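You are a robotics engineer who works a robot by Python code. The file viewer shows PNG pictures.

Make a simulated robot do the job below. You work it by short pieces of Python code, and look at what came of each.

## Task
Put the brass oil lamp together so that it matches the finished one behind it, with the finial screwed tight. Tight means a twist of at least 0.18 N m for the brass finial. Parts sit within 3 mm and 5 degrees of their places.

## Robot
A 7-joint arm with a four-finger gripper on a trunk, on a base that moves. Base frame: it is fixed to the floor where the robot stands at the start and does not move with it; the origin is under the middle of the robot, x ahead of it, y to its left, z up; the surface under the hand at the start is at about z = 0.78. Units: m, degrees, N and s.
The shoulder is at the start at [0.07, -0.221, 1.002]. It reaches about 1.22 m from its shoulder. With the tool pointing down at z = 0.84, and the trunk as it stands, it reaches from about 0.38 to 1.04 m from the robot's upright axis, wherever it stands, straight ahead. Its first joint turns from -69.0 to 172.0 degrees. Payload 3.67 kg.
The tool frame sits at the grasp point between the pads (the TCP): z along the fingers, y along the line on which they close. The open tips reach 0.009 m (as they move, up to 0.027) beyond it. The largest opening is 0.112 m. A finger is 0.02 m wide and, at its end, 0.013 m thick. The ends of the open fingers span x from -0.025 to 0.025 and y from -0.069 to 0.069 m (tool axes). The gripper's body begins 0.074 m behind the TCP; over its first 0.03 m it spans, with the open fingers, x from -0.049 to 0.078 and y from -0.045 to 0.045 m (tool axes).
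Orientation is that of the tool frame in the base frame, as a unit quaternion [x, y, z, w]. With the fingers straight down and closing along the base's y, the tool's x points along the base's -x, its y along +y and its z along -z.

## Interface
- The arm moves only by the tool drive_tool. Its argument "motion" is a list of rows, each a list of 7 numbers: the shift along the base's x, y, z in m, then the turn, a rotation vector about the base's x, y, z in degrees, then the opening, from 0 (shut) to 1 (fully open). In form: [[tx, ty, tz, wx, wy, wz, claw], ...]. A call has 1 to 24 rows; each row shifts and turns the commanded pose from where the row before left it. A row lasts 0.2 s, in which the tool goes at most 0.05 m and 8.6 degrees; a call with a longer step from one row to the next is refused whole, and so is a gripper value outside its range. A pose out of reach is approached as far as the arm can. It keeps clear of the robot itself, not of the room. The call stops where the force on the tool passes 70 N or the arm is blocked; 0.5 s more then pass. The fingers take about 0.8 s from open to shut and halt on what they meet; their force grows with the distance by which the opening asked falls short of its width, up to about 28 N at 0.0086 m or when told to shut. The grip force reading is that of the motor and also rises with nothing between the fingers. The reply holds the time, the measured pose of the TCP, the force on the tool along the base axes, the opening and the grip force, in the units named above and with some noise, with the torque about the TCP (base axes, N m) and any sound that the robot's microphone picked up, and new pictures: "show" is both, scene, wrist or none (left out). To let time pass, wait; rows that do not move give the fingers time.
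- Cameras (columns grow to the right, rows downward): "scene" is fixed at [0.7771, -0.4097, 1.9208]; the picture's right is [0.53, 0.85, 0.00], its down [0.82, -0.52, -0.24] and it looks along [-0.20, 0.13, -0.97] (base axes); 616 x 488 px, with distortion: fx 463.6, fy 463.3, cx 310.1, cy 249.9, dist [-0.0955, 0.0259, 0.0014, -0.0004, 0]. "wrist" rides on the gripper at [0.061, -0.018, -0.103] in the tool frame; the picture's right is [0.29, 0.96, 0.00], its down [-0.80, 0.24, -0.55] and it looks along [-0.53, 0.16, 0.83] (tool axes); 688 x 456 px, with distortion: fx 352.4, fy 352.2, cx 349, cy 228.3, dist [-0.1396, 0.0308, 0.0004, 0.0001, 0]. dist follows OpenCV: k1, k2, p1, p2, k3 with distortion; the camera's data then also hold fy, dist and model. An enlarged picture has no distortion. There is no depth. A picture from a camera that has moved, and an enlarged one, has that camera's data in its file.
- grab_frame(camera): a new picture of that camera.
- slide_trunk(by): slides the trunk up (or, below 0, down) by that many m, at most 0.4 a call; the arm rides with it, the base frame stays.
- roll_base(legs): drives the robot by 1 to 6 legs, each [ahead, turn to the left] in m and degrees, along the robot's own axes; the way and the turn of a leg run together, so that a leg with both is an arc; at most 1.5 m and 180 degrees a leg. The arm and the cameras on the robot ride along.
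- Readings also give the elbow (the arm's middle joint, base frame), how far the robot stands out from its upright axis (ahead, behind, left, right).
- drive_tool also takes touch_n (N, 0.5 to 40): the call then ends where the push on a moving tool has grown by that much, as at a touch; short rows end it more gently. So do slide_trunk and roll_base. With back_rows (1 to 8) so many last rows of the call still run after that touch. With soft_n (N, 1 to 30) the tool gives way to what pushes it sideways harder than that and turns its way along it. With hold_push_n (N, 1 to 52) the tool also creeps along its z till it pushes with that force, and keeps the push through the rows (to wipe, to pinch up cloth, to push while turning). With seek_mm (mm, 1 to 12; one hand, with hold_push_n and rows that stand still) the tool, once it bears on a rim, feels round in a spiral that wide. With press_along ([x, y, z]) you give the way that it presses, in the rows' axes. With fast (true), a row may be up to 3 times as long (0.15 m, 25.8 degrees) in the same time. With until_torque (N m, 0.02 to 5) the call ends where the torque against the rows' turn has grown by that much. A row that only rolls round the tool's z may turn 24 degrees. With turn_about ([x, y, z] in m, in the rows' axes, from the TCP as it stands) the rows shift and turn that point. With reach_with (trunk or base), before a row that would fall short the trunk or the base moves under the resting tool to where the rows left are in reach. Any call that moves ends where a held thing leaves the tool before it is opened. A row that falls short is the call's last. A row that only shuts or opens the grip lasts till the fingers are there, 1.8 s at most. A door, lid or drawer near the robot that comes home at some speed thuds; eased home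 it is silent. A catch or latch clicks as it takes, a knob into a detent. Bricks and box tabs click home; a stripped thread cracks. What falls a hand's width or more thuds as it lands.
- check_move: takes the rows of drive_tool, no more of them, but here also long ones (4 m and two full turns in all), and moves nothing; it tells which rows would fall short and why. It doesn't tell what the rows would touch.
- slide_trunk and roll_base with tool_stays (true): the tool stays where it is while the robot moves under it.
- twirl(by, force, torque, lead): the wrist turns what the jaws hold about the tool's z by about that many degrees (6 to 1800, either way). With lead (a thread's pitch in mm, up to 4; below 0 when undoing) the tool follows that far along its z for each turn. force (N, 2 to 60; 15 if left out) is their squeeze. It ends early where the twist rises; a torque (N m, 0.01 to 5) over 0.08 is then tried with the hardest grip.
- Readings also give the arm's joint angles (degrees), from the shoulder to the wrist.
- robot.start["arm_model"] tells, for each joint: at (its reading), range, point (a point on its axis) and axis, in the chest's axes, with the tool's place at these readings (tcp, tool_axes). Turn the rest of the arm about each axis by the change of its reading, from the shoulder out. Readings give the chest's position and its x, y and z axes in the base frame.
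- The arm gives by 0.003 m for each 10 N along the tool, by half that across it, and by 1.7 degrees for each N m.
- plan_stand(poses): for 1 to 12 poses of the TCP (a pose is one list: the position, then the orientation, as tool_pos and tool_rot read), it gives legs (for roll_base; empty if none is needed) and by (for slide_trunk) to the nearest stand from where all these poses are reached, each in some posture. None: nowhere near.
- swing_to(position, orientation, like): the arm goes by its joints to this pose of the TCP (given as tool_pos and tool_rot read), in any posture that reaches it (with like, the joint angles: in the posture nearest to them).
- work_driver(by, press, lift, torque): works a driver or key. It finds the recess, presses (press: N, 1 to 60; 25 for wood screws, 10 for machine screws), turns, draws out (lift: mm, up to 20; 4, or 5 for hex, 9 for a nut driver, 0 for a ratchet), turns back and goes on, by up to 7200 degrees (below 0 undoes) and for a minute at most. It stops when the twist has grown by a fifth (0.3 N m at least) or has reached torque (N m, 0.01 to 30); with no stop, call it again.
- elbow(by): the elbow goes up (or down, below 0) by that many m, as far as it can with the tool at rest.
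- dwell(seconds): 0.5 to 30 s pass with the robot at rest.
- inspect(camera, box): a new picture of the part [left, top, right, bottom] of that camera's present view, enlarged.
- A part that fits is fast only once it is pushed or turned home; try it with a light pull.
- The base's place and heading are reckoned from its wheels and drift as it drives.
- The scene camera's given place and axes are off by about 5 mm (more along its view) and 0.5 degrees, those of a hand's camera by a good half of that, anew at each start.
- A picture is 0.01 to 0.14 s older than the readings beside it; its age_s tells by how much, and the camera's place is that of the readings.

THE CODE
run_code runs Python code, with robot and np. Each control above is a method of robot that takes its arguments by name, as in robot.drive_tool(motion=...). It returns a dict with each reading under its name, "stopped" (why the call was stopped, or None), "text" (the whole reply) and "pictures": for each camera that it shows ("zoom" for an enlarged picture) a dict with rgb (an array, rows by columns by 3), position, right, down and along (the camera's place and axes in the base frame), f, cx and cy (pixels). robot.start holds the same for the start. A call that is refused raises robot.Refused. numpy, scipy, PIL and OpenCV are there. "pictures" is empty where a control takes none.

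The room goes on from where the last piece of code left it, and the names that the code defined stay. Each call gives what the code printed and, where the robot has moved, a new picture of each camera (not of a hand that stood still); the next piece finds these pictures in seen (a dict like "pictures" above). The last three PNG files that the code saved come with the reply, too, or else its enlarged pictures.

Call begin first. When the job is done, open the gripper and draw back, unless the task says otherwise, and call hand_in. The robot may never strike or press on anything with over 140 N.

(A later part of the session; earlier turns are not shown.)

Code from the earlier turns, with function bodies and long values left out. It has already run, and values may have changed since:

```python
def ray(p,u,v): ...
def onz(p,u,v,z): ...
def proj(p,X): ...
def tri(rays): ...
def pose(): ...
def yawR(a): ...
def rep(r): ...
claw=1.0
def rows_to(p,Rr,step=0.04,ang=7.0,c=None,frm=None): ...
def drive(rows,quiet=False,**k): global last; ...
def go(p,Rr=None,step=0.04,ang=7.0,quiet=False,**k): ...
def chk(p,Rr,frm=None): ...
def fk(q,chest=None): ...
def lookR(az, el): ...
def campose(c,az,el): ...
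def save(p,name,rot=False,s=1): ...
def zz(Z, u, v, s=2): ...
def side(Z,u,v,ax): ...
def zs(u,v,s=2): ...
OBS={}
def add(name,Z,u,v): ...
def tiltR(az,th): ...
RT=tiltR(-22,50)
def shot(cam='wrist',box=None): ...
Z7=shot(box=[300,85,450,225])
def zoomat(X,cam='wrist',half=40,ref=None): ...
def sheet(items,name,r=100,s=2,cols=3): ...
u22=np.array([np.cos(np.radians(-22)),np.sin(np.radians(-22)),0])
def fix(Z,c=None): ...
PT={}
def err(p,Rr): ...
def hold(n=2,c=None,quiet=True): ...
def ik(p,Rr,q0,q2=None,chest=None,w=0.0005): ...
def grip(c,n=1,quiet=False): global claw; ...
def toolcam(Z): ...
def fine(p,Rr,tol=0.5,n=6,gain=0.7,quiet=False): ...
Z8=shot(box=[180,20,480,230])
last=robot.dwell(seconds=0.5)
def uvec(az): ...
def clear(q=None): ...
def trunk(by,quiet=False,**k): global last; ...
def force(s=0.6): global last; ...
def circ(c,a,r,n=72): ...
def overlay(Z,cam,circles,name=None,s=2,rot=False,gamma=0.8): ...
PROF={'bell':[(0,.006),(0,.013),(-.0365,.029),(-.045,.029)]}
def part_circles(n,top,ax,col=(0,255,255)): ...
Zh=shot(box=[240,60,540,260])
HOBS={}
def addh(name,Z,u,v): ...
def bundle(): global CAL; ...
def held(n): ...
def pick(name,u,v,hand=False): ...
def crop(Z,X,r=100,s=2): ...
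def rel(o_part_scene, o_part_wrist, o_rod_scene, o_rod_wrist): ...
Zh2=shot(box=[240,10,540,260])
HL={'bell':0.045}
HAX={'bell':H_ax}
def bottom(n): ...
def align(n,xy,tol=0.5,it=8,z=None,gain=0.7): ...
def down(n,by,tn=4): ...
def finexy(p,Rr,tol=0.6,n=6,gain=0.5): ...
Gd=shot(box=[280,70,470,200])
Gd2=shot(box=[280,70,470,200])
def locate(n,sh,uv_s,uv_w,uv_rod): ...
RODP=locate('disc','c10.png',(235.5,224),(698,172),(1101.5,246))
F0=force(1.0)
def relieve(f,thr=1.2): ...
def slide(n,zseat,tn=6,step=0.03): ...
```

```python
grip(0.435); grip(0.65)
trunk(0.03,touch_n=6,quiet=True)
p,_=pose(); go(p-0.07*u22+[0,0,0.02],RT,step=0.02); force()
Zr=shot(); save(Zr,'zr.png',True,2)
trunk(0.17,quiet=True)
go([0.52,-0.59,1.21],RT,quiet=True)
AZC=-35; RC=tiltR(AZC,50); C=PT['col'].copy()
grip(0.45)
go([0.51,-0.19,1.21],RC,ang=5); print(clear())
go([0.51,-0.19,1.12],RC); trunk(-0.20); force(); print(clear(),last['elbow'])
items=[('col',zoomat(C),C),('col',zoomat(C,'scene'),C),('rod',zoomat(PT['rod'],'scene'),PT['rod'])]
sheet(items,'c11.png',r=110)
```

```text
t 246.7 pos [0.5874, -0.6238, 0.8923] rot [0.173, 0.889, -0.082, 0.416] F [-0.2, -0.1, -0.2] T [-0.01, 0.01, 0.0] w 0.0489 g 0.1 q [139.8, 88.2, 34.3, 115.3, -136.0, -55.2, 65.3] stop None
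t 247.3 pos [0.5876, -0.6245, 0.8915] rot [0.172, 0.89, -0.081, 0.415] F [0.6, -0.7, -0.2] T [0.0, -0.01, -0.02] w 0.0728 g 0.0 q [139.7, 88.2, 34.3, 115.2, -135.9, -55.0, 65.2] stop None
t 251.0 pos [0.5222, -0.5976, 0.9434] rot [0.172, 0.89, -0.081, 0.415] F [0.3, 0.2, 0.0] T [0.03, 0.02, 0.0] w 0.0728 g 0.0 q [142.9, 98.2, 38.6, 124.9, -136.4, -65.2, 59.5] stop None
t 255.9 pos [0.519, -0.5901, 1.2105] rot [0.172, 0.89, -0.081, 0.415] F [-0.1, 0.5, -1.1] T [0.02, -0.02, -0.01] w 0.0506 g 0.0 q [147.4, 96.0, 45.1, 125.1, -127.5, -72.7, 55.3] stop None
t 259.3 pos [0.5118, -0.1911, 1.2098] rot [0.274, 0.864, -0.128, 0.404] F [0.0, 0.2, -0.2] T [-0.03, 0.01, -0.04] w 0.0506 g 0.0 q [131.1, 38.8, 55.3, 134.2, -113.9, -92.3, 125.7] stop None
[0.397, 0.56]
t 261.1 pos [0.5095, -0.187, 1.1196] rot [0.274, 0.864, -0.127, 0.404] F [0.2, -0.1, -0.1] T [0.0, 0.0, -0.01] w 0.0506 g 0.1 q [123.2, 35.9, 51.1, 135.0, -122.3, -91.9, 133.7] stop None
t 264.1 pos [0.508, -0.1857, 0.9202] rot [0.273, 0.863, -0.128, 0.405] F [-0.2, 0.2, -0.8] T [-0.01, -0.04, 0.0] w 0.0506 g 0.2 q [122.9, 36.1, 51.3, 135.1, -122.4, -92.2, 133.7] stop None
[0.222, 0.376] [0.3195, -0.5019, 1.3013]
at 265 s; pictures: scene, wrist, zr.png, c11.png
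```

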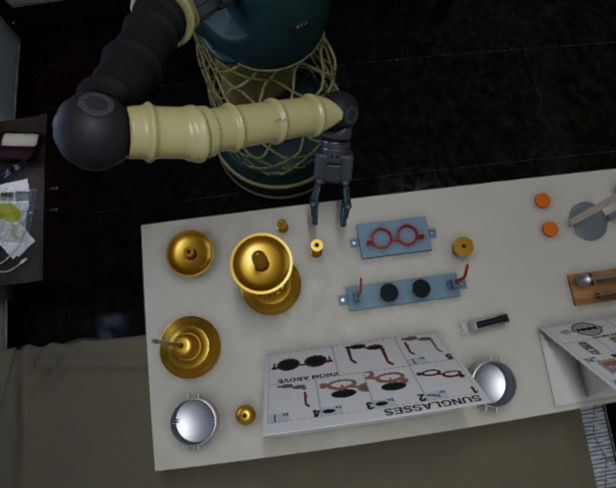

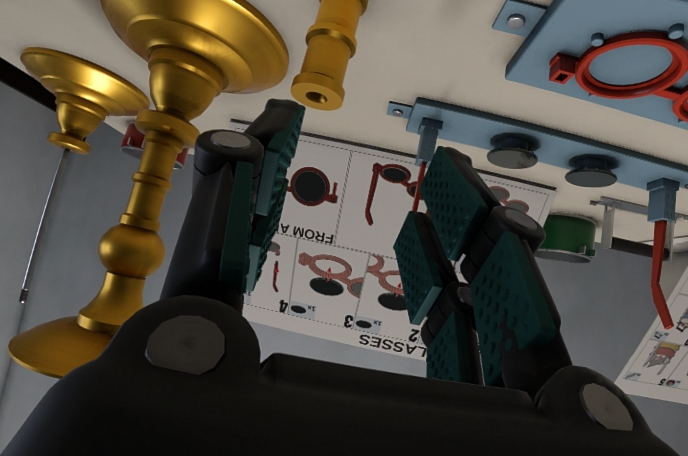

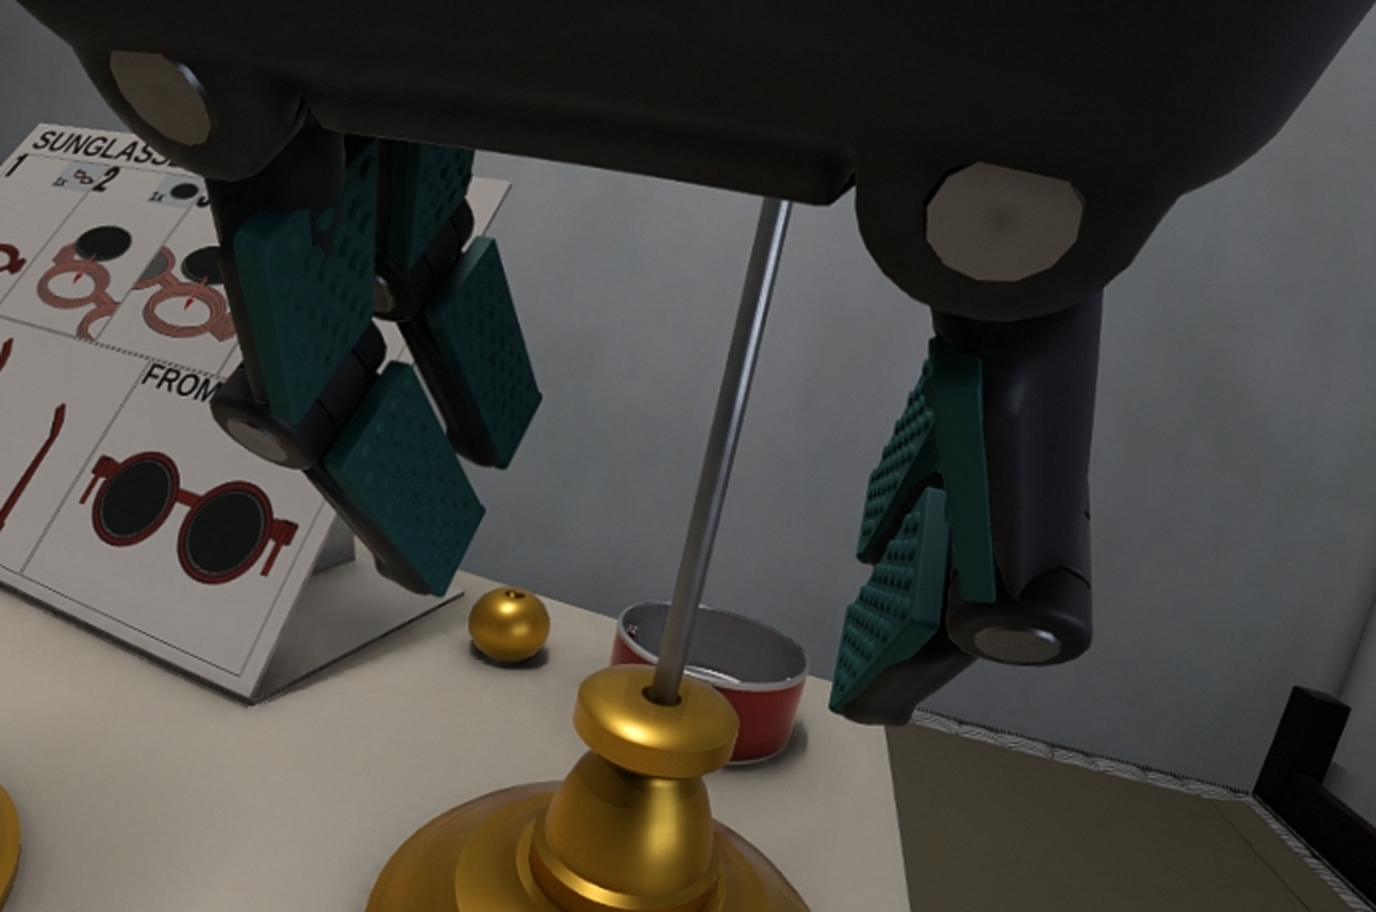

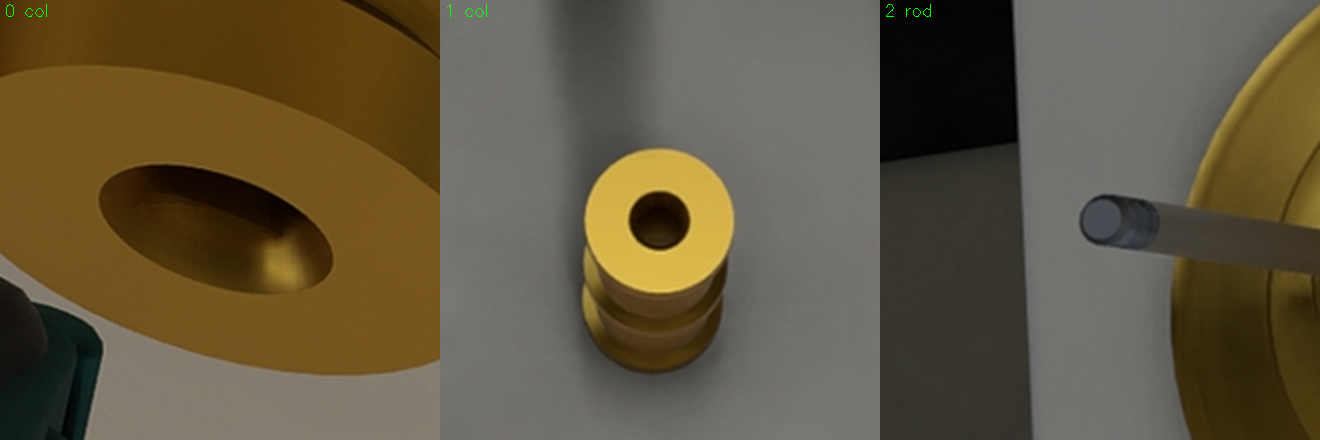

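```python
pick('c11.png',216,229); pick('c11.png',659.5,220.5)
C=tri([ray(fix(o[0]),*o[1:]) for o in OBS['col']])[0]; print(C); PT['col']=C
tg=np.array([C[0],C[1],0.90])-0.005*uvec(AZC)
go(tg,RC,step=0.02); finexy(tg,RC,n=3,tol=1)
trunk(0.8325-pose()[0][2],touch_n=3); tg[2]=0.8325
finexy(tg,RC); print(force(),clear())
Zs=zoomat(C,'scene',half=45); save(Zs,'zs.png',False,2)
```

```text
[ 0.5456 -0.2421  0.8494]
t 266.4 pos [0.5407, -0.2387, 0.8983] rot [0.274, 0.864, -0.126, 0.403] F [-0.8, -0.5, 0.4] T [-0.02, 0.02, -0.03] w 0.0506 g 0.1 q [122.8, 41.4, 46.9, 132.3, -128.1, -87.7, 128.7] stop None
finexy 0 (array([ 0.7823, -0.5572,  1.7   ]), array([-0.1717,  0.0661,  0.1075]))
t 271.2 pos [0.5411, -0.2395, 0.8327] rot [0.274, 0.864, -0.126, 0.403] F [0.2, 0.2, -0.2] T [-0.01, -0.01, 0.0] w 0.0506 g 0.1 q [122.7, 41.5, 47.0, 132.4, -128.2, -87.8, 128.6] stop None
finexy 0 (array([ 0.3823,  0.2428, -0.2   ]), array([-0.1717,  0.0661,  0.1075]))
[ 0.3   0.04 -0.04] [0.158, 0.33]
at 272 s; pictures: scene, wrist, zs.png
```

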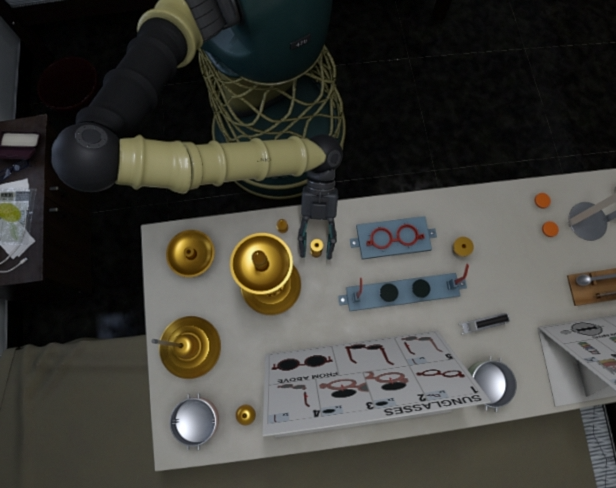

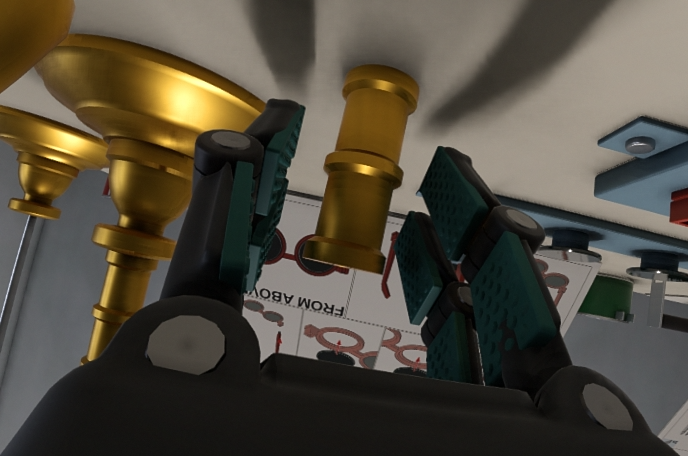

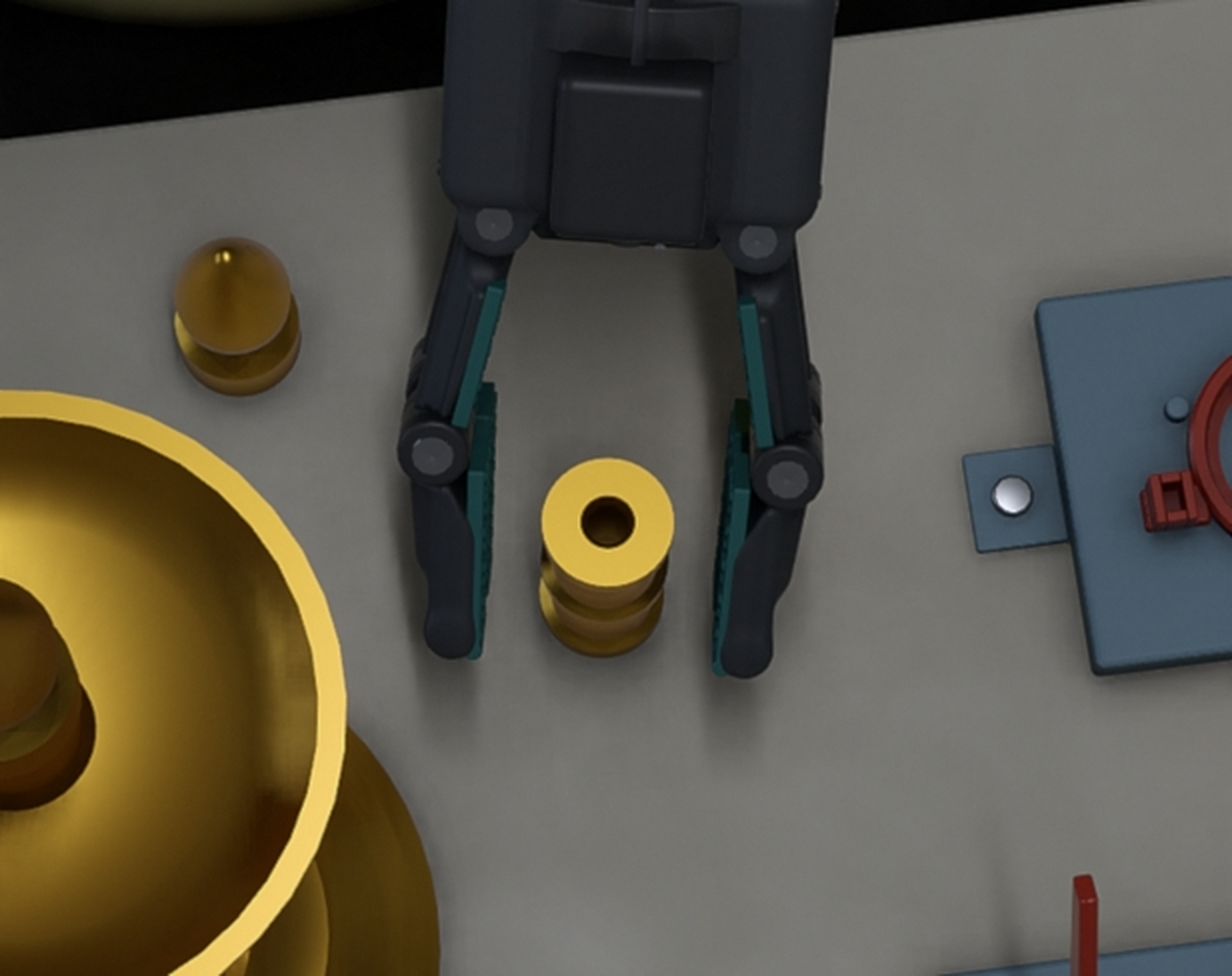

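```python
Gc0=shot(box=[260,40,470,290])
grip(0.30); grip(0.245); grip(0.14,2); print(force())
G_pose=pose()
trunk(0.04); print(force())
Gc=shot(box=[260,40,470,290])
HAX['col']=G_pose[1].inv().apply([0,0,1.]); PT['h_col']=G_pose[1].inv().apply(PT['col']-G_pose[0]); HL['col']=0.0715
print(PT['h_col'],HAX['col'])
PROF['col']=[(0,.006),(0,.0145),(-.0357,.0145),(-.0715,.0145)]
overlay(Gc,toolcam(Gc),part_circles('col',PT['h_col'],HAX['col']),'o1.png',rot=True)
overlay(Gc0,fix(Gc0),part_circles('col',PT['col'],np.array([0,0,1.])),'o2.png',rot=True)
```

```text
t 272.4 pos [0.5417, -0.2392, 0.8325] rot [0.274, 0.864, -0.127, 0.404] F [0.1, -0.1, 0.3] T [0.01, 0.02, 0.0] w 0.0336 g 0.1 q [122.6, 41.5, 47.0, 132.3, -128.1, -87.8, 128.6] stop None
t 273.1 pos [0.5409, -0.2388, 0.8333] rot [0.274, 0.864, -0.127, 0.404] F [0.1, -0.1, 0.3] T [0.0, 0.03, 0.02] w 0.0278 g 0.0 q [122.7, 41.5, 47.0, 132.4, -128.1, -87.8, 128.6] stop None
t 273.9 pos [0.5411, -0.239, 0.8331] rot [0.273, 0.864, -0.131, 0.403] F [-0.1, 0.4, 0.1] T [0.06, -0.03, 0.02] w 0.027 g 27.5 q [122.7, 41.4, 46.9, 132.3, -127.9, -87.9, 128.4] stop None
[ 0.18 -0.14  0.43]
t 275.6 pos [0.5416, -0.2396, 0.8715] rot [0.272, 0.864, -0.13, 0.402] F [-0.5, -0.4, -2.7] T [0.02, 0.0, 0.01] w 0.027 g 27.9 q [122.8, 41.4, 47.2, 132.3, -127.6, -88.0, 128.2] stop None
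[-0.19  0.02 -2.73]
[-0.016  -0.0001 -0.0063] [-0.7675 -0.0063 -0.6411]
at 276 s; pictures: scene, wrist, o1.png, o2.png
```

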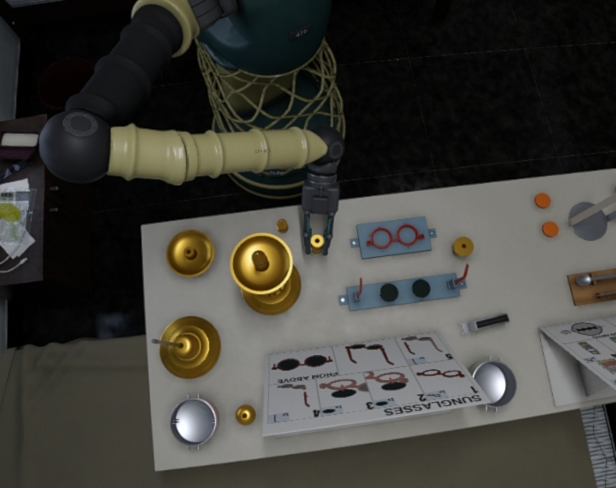

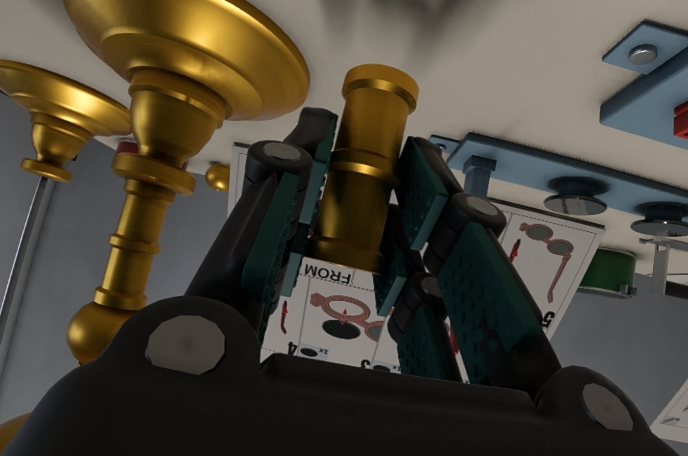

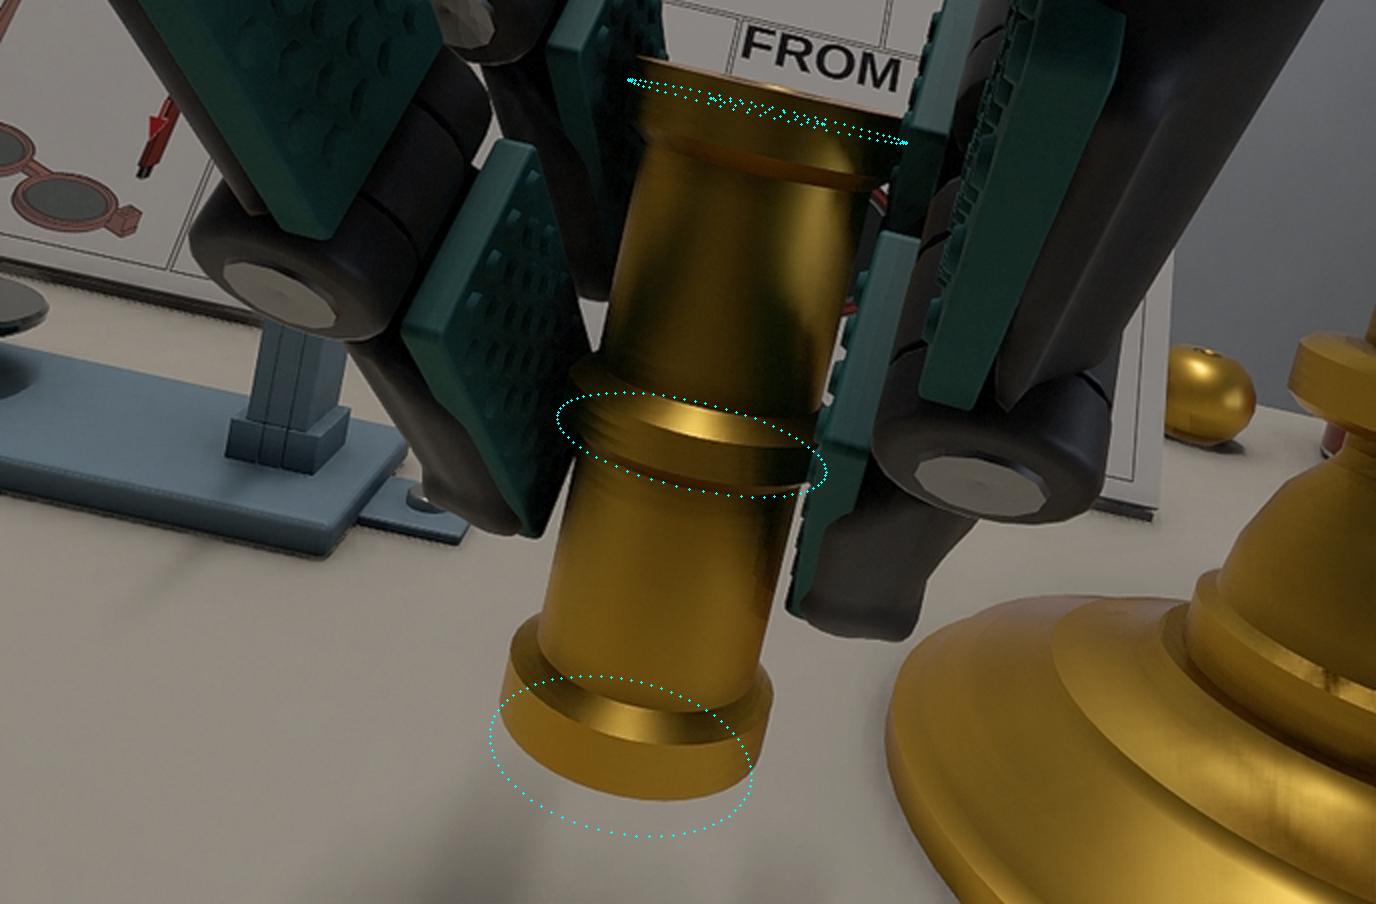

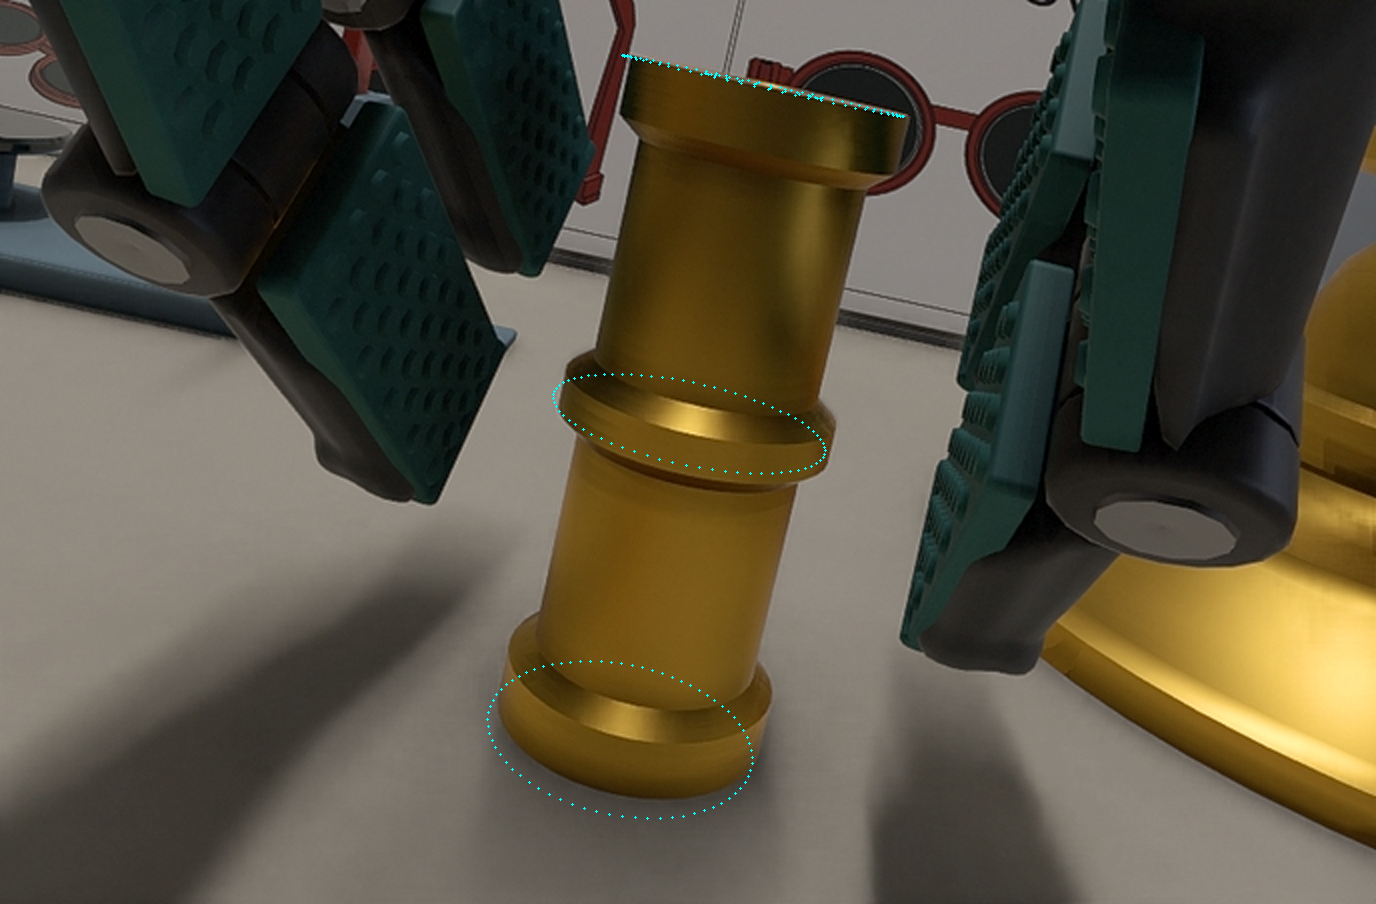

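```python
for Z in (Gc0,Gc,Gd,Gd2,Zh,Zh2,Z7,Z8):
    p,Rr=Z['tool']; print(Rr.inv().apply(Z['position']-p),Rr.inv().apply(Z['along']))
HL['col']=0.0695
p,_=pose()
go([0.52,-0.19,0.90],RC,step=0.02)
trunk(0.24)
go([0.54,-0.19,1.225],RT,step=0.03,ang=4); print(clear())
go([0.585,-0.624,1.225],RT,step=0.03,ang=4); print(clear())
go([0.585,-0.624,1.14],RT,step=0.02); force(); print(clear(),last['elbow'],last['chest position'])
items=[('col',zoomat(held('col'),'scene'),held('col')),('col',zoomat(held('col')),held('col')),('rod',zoomat(PT['rod']),PT['rod'])]
sheet(items,'c12.png',r=110)
```

```text
[ 0.0608 -0.0187 -0.1045] [-0.5312  0.1581  0.8324]
[ 0.0595 -0.0186 -0.1064] [-0.5297  0.1605  0.8329]
[ 0.0612 -0.0194 -0.1062] [-0.5301  0.1574  0.8331]
[ 0.0619 -0.0173 -0.1052] [-0.5324  0.1621  0.8309]
[ 0.0621 -0.0196 -0.1031] [-0.5305  0.1627  0.8319]
[ 0.0625 -0.0197 -0.1032] [-0.5328  0.1592  0.8312]
[ 0.0626 -0.0192 -0.1041] [-0.531   0.1625  0.8317]
[ 0.0586 -0.0188 -0.102 ] [-0.532   0.1565  0.8321]
t 277.5 pos [0.5215, -0.1917, 0.9011] rot [0.271, 0.865, -0.126, 0.403] F [-0.2, 0.7, -1.6] T [-0.02, 0.04, 0.04] w 0.027 g 27.7 q [124.3, 36.7, 51.0, 133.9, -121.9, -90.6, 131.4] stop None
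t 280.9 pos [0.5209, -0.1913, 1.139] rot [0.271, 0.865, -0.125, 0.403] F [0.6, -0.3, -2.0] T [0.0, 0.02, -0.04] w 0.027 g 27.6 q [123.8, 36.9, 51.2, 133.9, -122.3, -90.8, 131.4] stop None
t 282.3 pos [0.5396, -0.1915, 1.2238] rot [0.171, 0.889, -0.08, 0.417] F [-0.5, 0.3, -1.9] T [0.01, 0.04, 0.0] w 0.027 g 28.0 q [132.4, 43.2, 53.2, 134.3, -121.0, -81.9, 113.6] stop None
[0.39, 0.556]
t 286.6 pos [0.5835, -0.617, 1.231] rot [0.174, 0.889, -0.08, 0.415] F [0.0, 0.1, -2.0] T [0.0, 0.0, 0.01] w 0.027 g 27.5 q [147.4, 87.4, 40.6, 115.9, -124.9, -65.3, 57.1] stop None
[0.342, 0.36]
t 288.8 pos [0.5868, -0.6308, 1.1369] rot [0.177, 0.889, -0.08, 0.414] F [0.9, 0.0, -3.8] T [-0.02, 0.01, 0.01] w 0.027 g 28.1 q [142.4, 89.1, 35.6, 115.2, -132.6, -57.6, 61.8] stop None
[0.287, 0.28] [-0.016, -0.7396, 1.3031] [-0.1303, -0.0048, 1.2942]
at 289 s; pictures: scene, wrist, c12.png
```

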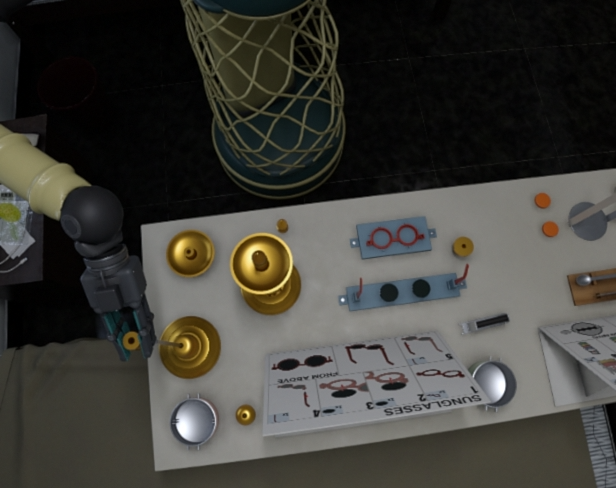

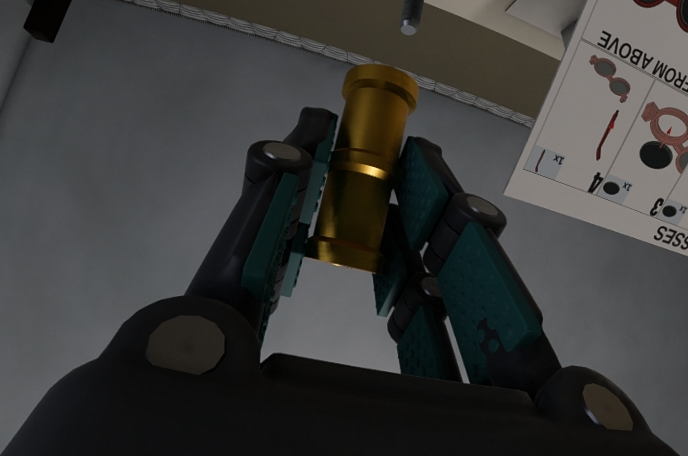

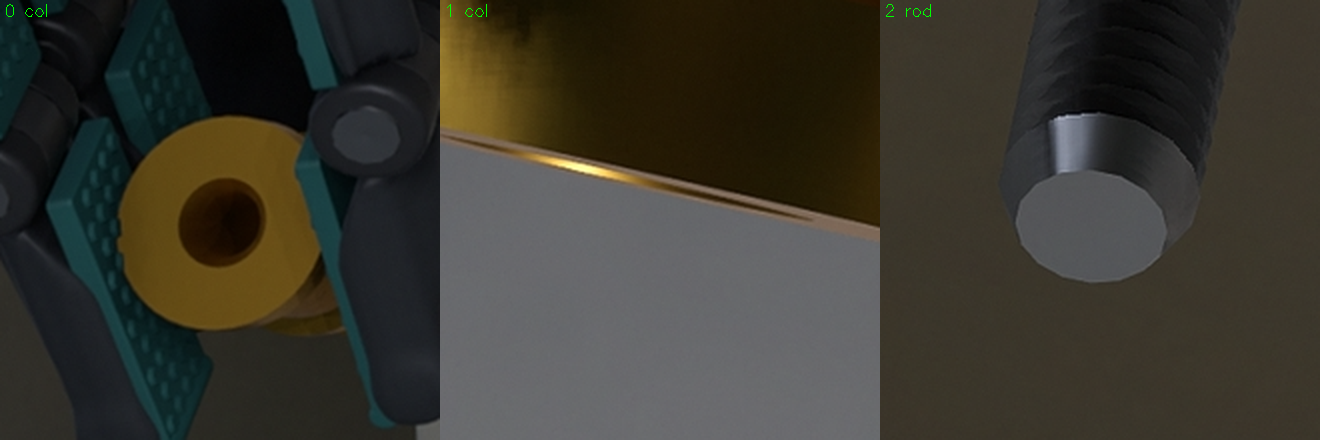

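```python
RODP=locate('col','c12.png',(222,222),(628,178),(1091,227))
def camM(Z): return np.array(Z['position']),np.stack([Z['right'],Z['down'],Z['along']],1)
def tocam(n):
    Z=shot(); P,M=camM(Z); PT['c_'+n]=M.T@(held(n)-P); PT['ca_'+n]=M.T@pose()[1].apply(HAX[n])
def heldc(n):
    Z=shot(); P,M=camM(Z); t=P+M@PT['c_'+n]; a=M@PT['ca_'+n]; return t,a,t-HL[n]*a
tocam('col')
trunk(-(bottom('col')[2]-1.070),quiet=True); force()
align('col',RODP,gain=0.5); force()
t,a,b=heldc('col'); print('cam',t,a,b,'tool',held('col'),bottom('col'))
items=[('col',zoomat(held('col'),'scene'),held('col')),('rod',zoomat(PT['rod']),PT['rod'])]
sheet(items,'c13.png',r=110,cols=2)
Zc=shot(box=[300,0,470,130])
overlay(Zc,fix(Zc),part_circles('col',t,a)[:3]+[(b,a,.0145,(0,255,0)),(b,a,.004,(0,255,0)),(RODP,[0,0,1],.003,(255,0,0))],'o1.png',rot=True)
```

```text
(array([ 0.5906, -0.6324,  1.1541]), [0.0005, 0.0005]) (array([ 0.5893, -0.626 ,  1.0581]), [0.0002, 0.0002])
hand [-0.0152 -0.0009 -0.0053] bottom [ 0.5906 -0.6318  1.0846]
align 7 [0.5836 0.6876] ax [ 0.0042 -0.0023  1.    ] z 1.0714585118930602
cam [ 0.5913 -0.627   1.1416] [ 0.0056 -0.0027  1.    ] [ 0.5909 -0.6268  1.0721] tool [ 0.589  -0.6269  1.1411] [ 0.5887 -0.6266  1.0716]
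at 297 s; pictures: scene, wrist, c13.png, o1.png
```

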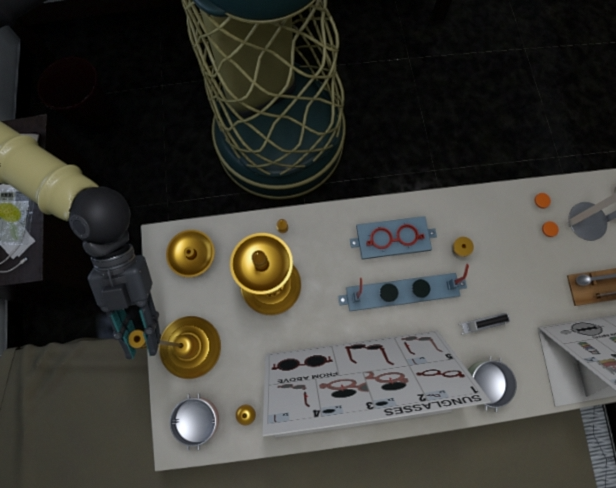

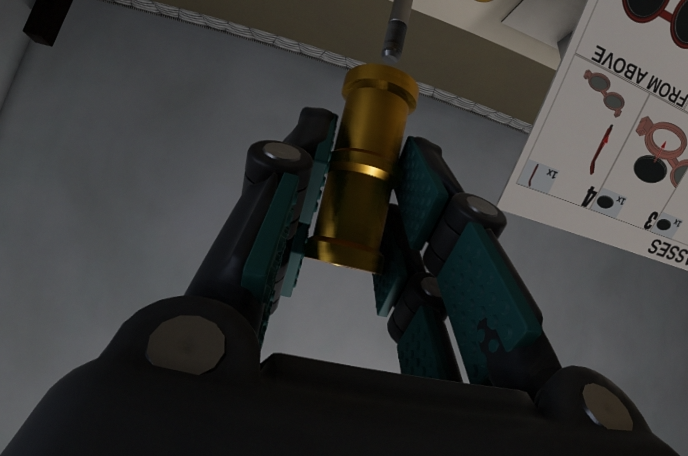

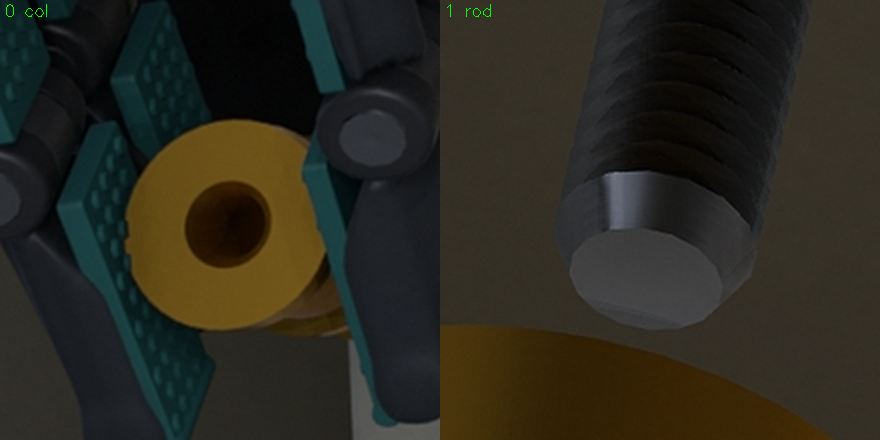

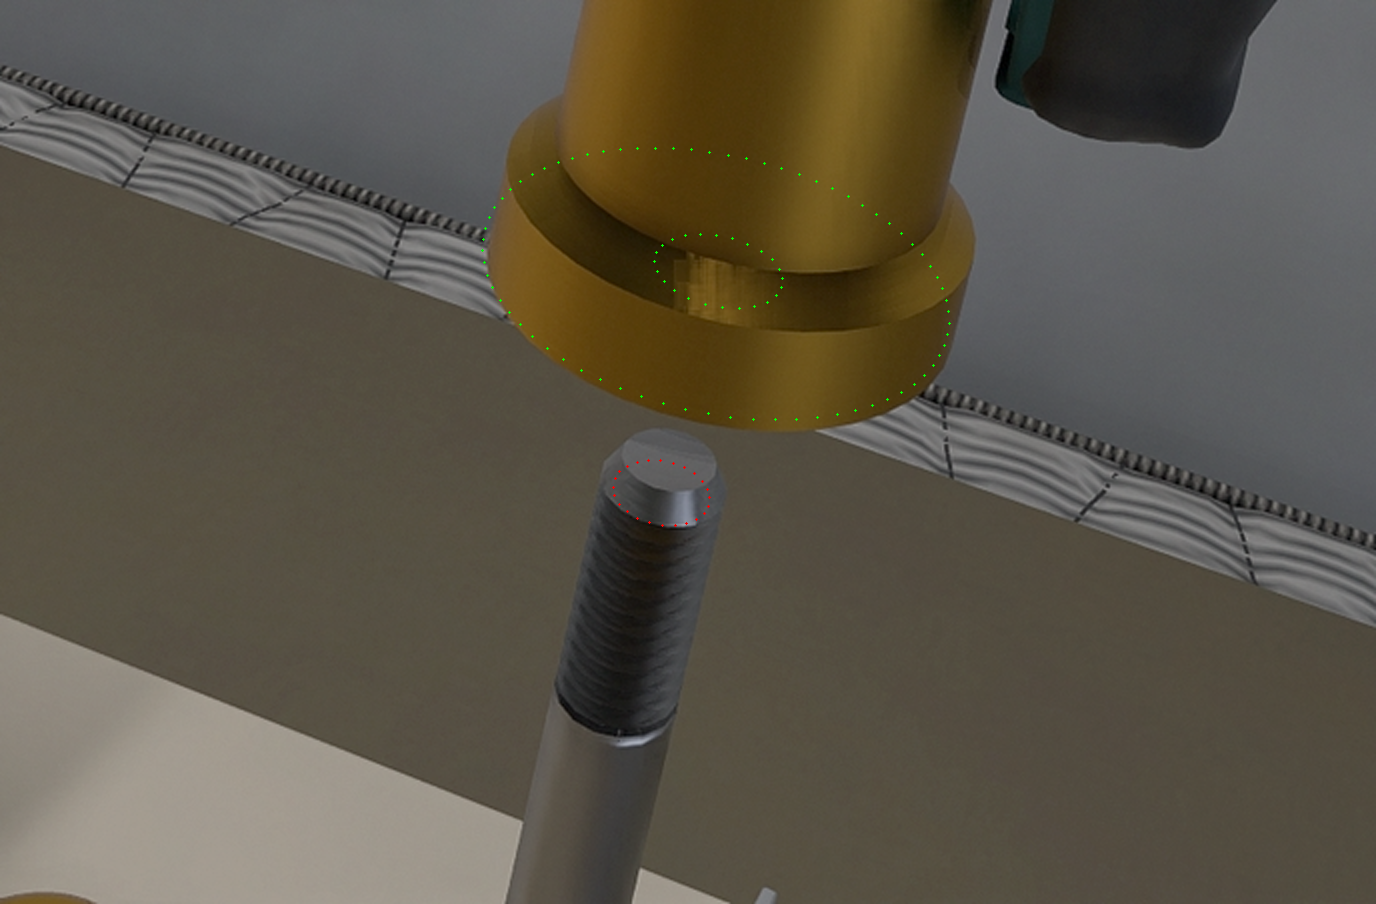

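```python
def camray(Zsrc,u,v,Znow):
    F=fix(Zsrc); o,d=ray(F,u,v); P,M=camM(F); P2,M2=camM(fix(Znow)); return P2,M2@(M.T@d)
def offset(n,ob,ow,orod,ors=None):
    ors=OBS['rod'][1] if ors is None else ors
    A=tri([camray(*ow,orod[0]),ray(fix(ob[0]),*ob[1:])]); Bq=tri([ray(fix(ors[0]),*ors[1:]),ray(fix(orod[0]),*orod[1:])])
    ax=pose()[1].apply(HAX[n]); b=A[0]-HL[n]*ax
    print('top',A,'rod',Bq,'ax',ax,'rod-bottom mm',(Bq[0]-b)*1000,'rod-top mm',(Bq[0]-A[0])*1000); return Bq[0]-b
ob=pick('c13.png',227.5,224,True); orod=pick('c13.png',646,279)
d=offset('col',ob,HOBS['col'][1],orod)
def nudge(dx,dy,dz=0,w=(0,0,0)): drive([[dx,dy,dz,*w,claw],[0,0,0,0,0,0,claw]],quiet=True)
nudge(d[0],d[1])
F0=force(1.0); print(F0)
for by in (0.02,0.015,0.02):
    st,f=down('col',by,4); f=relieve(f)
    if np.linalg.norm(f)>2.5: break
```

```text
top (array([ 0.5898, -0.6266,  1.1416]), [0.0005, 0.0005]) rod (array([ 0.5897, -0.6257,  1.06  ]), [0.0004, 0.0004]) ax [ 0.0039 -0.0041  1.    ] rod-bottom mm [  0.1347   0.6606 -12.1244] rod-top mm [ -0.1358   0.9446 -81.6233]
[ 0.06 -0.11 -2.4 ]
bottom [ 0.5904 -0.626   1.0514] dF [-0.51 -0.36 -0.18] T [-0.02, 0.02, 0.0] w 0.027  []
bottom [ 0.5906 -0.627   1.0406] dF [-0.89 -0.69 -0.18] T [-0.05, 0.01, 0.04] w 0.027 STOP []
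bottom [ 0.5903 -0.6256  1.0198] dF [-0.36 -0.42  0.09] T [-0.02, 0.02, -0.02] w 0.027  []
at 305 s; pictures: scene, wrist
```

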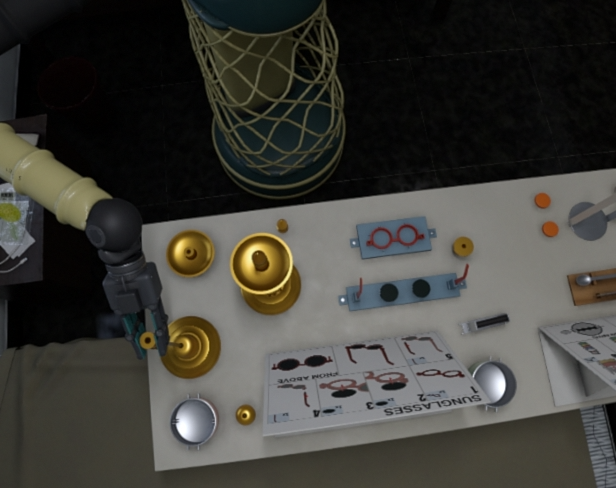

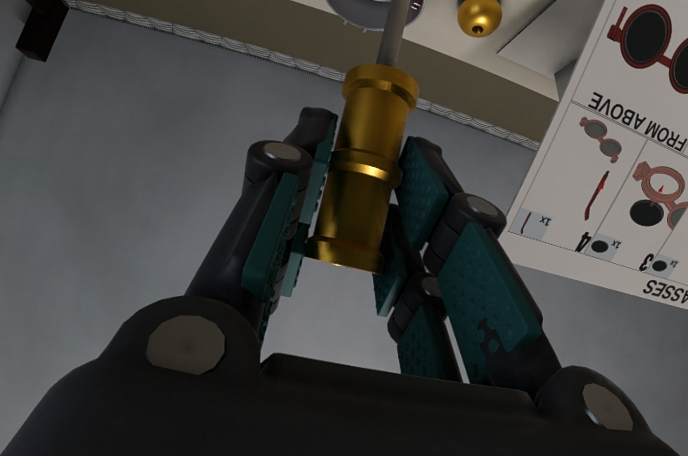

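```python
slide('col',0.868)
```

```text
bottom [ 0.5891 -0.6263  0.9893] dF [-0.82 -0.65  0.22] T [0.0, 0.01, 0.0] w 0.027  []
bottom [ 0.59   -0.6258  0.9608] dF [-0.73 -1.33  0.42] T [0.02, -0.01, -0.02] w 0.027  []
  relieved [-1.12  0.89 -0.26]
  relieved [-0.82  1.24 -0.44]
  relieved [-0.08  0.3   0.23]
bottom [ 0.5887 -0.6267  0.93  ] dF [-0.1   0.01  0.04] T [0.0, 0.02, 0.0] w 0.027  []
bottom [ 0.5895 -0.6263  0.9007] dF [ 0.23  0.   -0.07] T [0.02, -0.02, 0.01] w 0.027  []
bottom [ 0.5886 -0.6265  0.8739] dF [ 0.39  0.15 -0.29] T [-0.01, 0.0, 0.02] w 0.027  []
bottom [ 0.5895 -0.625   0.8675] dF [ 0.61 -1.26  2.32] T [-0.06, -0.05, -0.01] w 0.027 STOP []
at 326 s; pictures: scene, wrist
```

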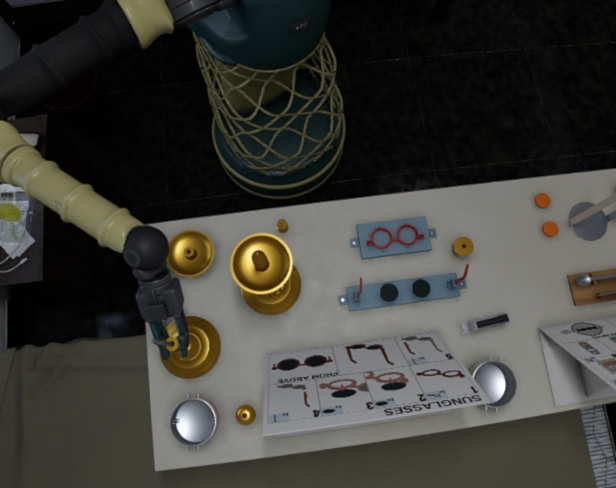

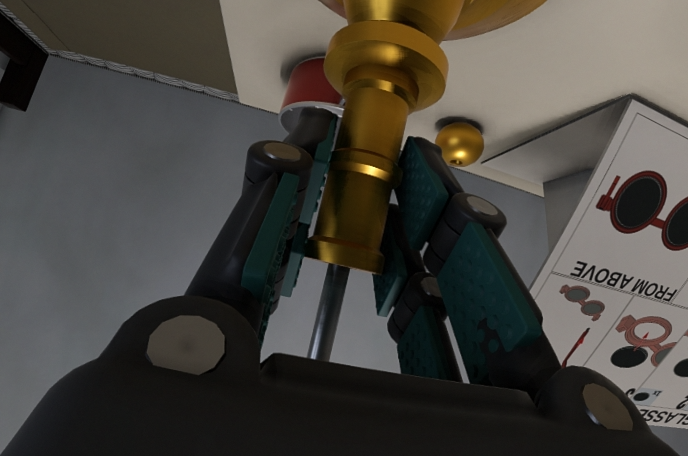

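```python
grip(0.26); grip(0.55)
trunk(0.03,touch_n=6,quiet=True)
p,_=pose(); go(p-0.07*u22+[0,0,0.02],RT,step=0.02); force()
Zr=shot(); save(Zr,'zr.png',True,2)
trunk(0.15); force()
Zk=shot(); save(Zk,'zk.png',False,2)
ZS9=shot('scene',[150,320,330,463]); save(ZS9,'zs9.png',False,2)
```

```text
t 326.4 pos [0.5849, -0.6222, 0.9214] rot [0.174, 0.89, -0.084, 0.414] F [-0.6, -0.6, -0.5] T [-0.04, 0.03, -0.01] w 0.0292 g 0.0 q [141.1, 88.8, 36.7, 115.9, -133.1, -58.3, 62.5] stop None
t 327.1 pos [0.585, -0.6223, 0.9219] rot [0.174, 0.89, -0.084, 0.414] F [0.3, -0.1, -0.1] T [0.03, -0.03, 0.02] w 0.0611 g 0.0 q [141.2, 88.8, 36.7, 115.9, -133.0, -58.3, 62.4] stop None
t 331.5 pos [0.5176, -0.5967, 0.9693] rot [0.174, 0.89, -0.084, 0.414] F [0.3, 0.4, 0.3] T [-0.03, -0.02, -0.02] w 0.0611 g 0.1 q [144.1, 98.1, 40.8, 125.4, -133.7, -68.1, 57.9] stop None
t 334.4 pos [0.5175, -0.5964, 1.1185] rot [0.175, 0.89, -0.084, 0.413] F [-0.1, -0.1, -0.5] T [-0.02, 0.01, 0.02] w 0.0611 g 0.1 q [144.3, 98.1, 40.6, 125.4, -133.7, -68.1, 57.9] stop None
at 335 s; pictures: scene, wrist, zr.png, zk.png, zs9.png
```

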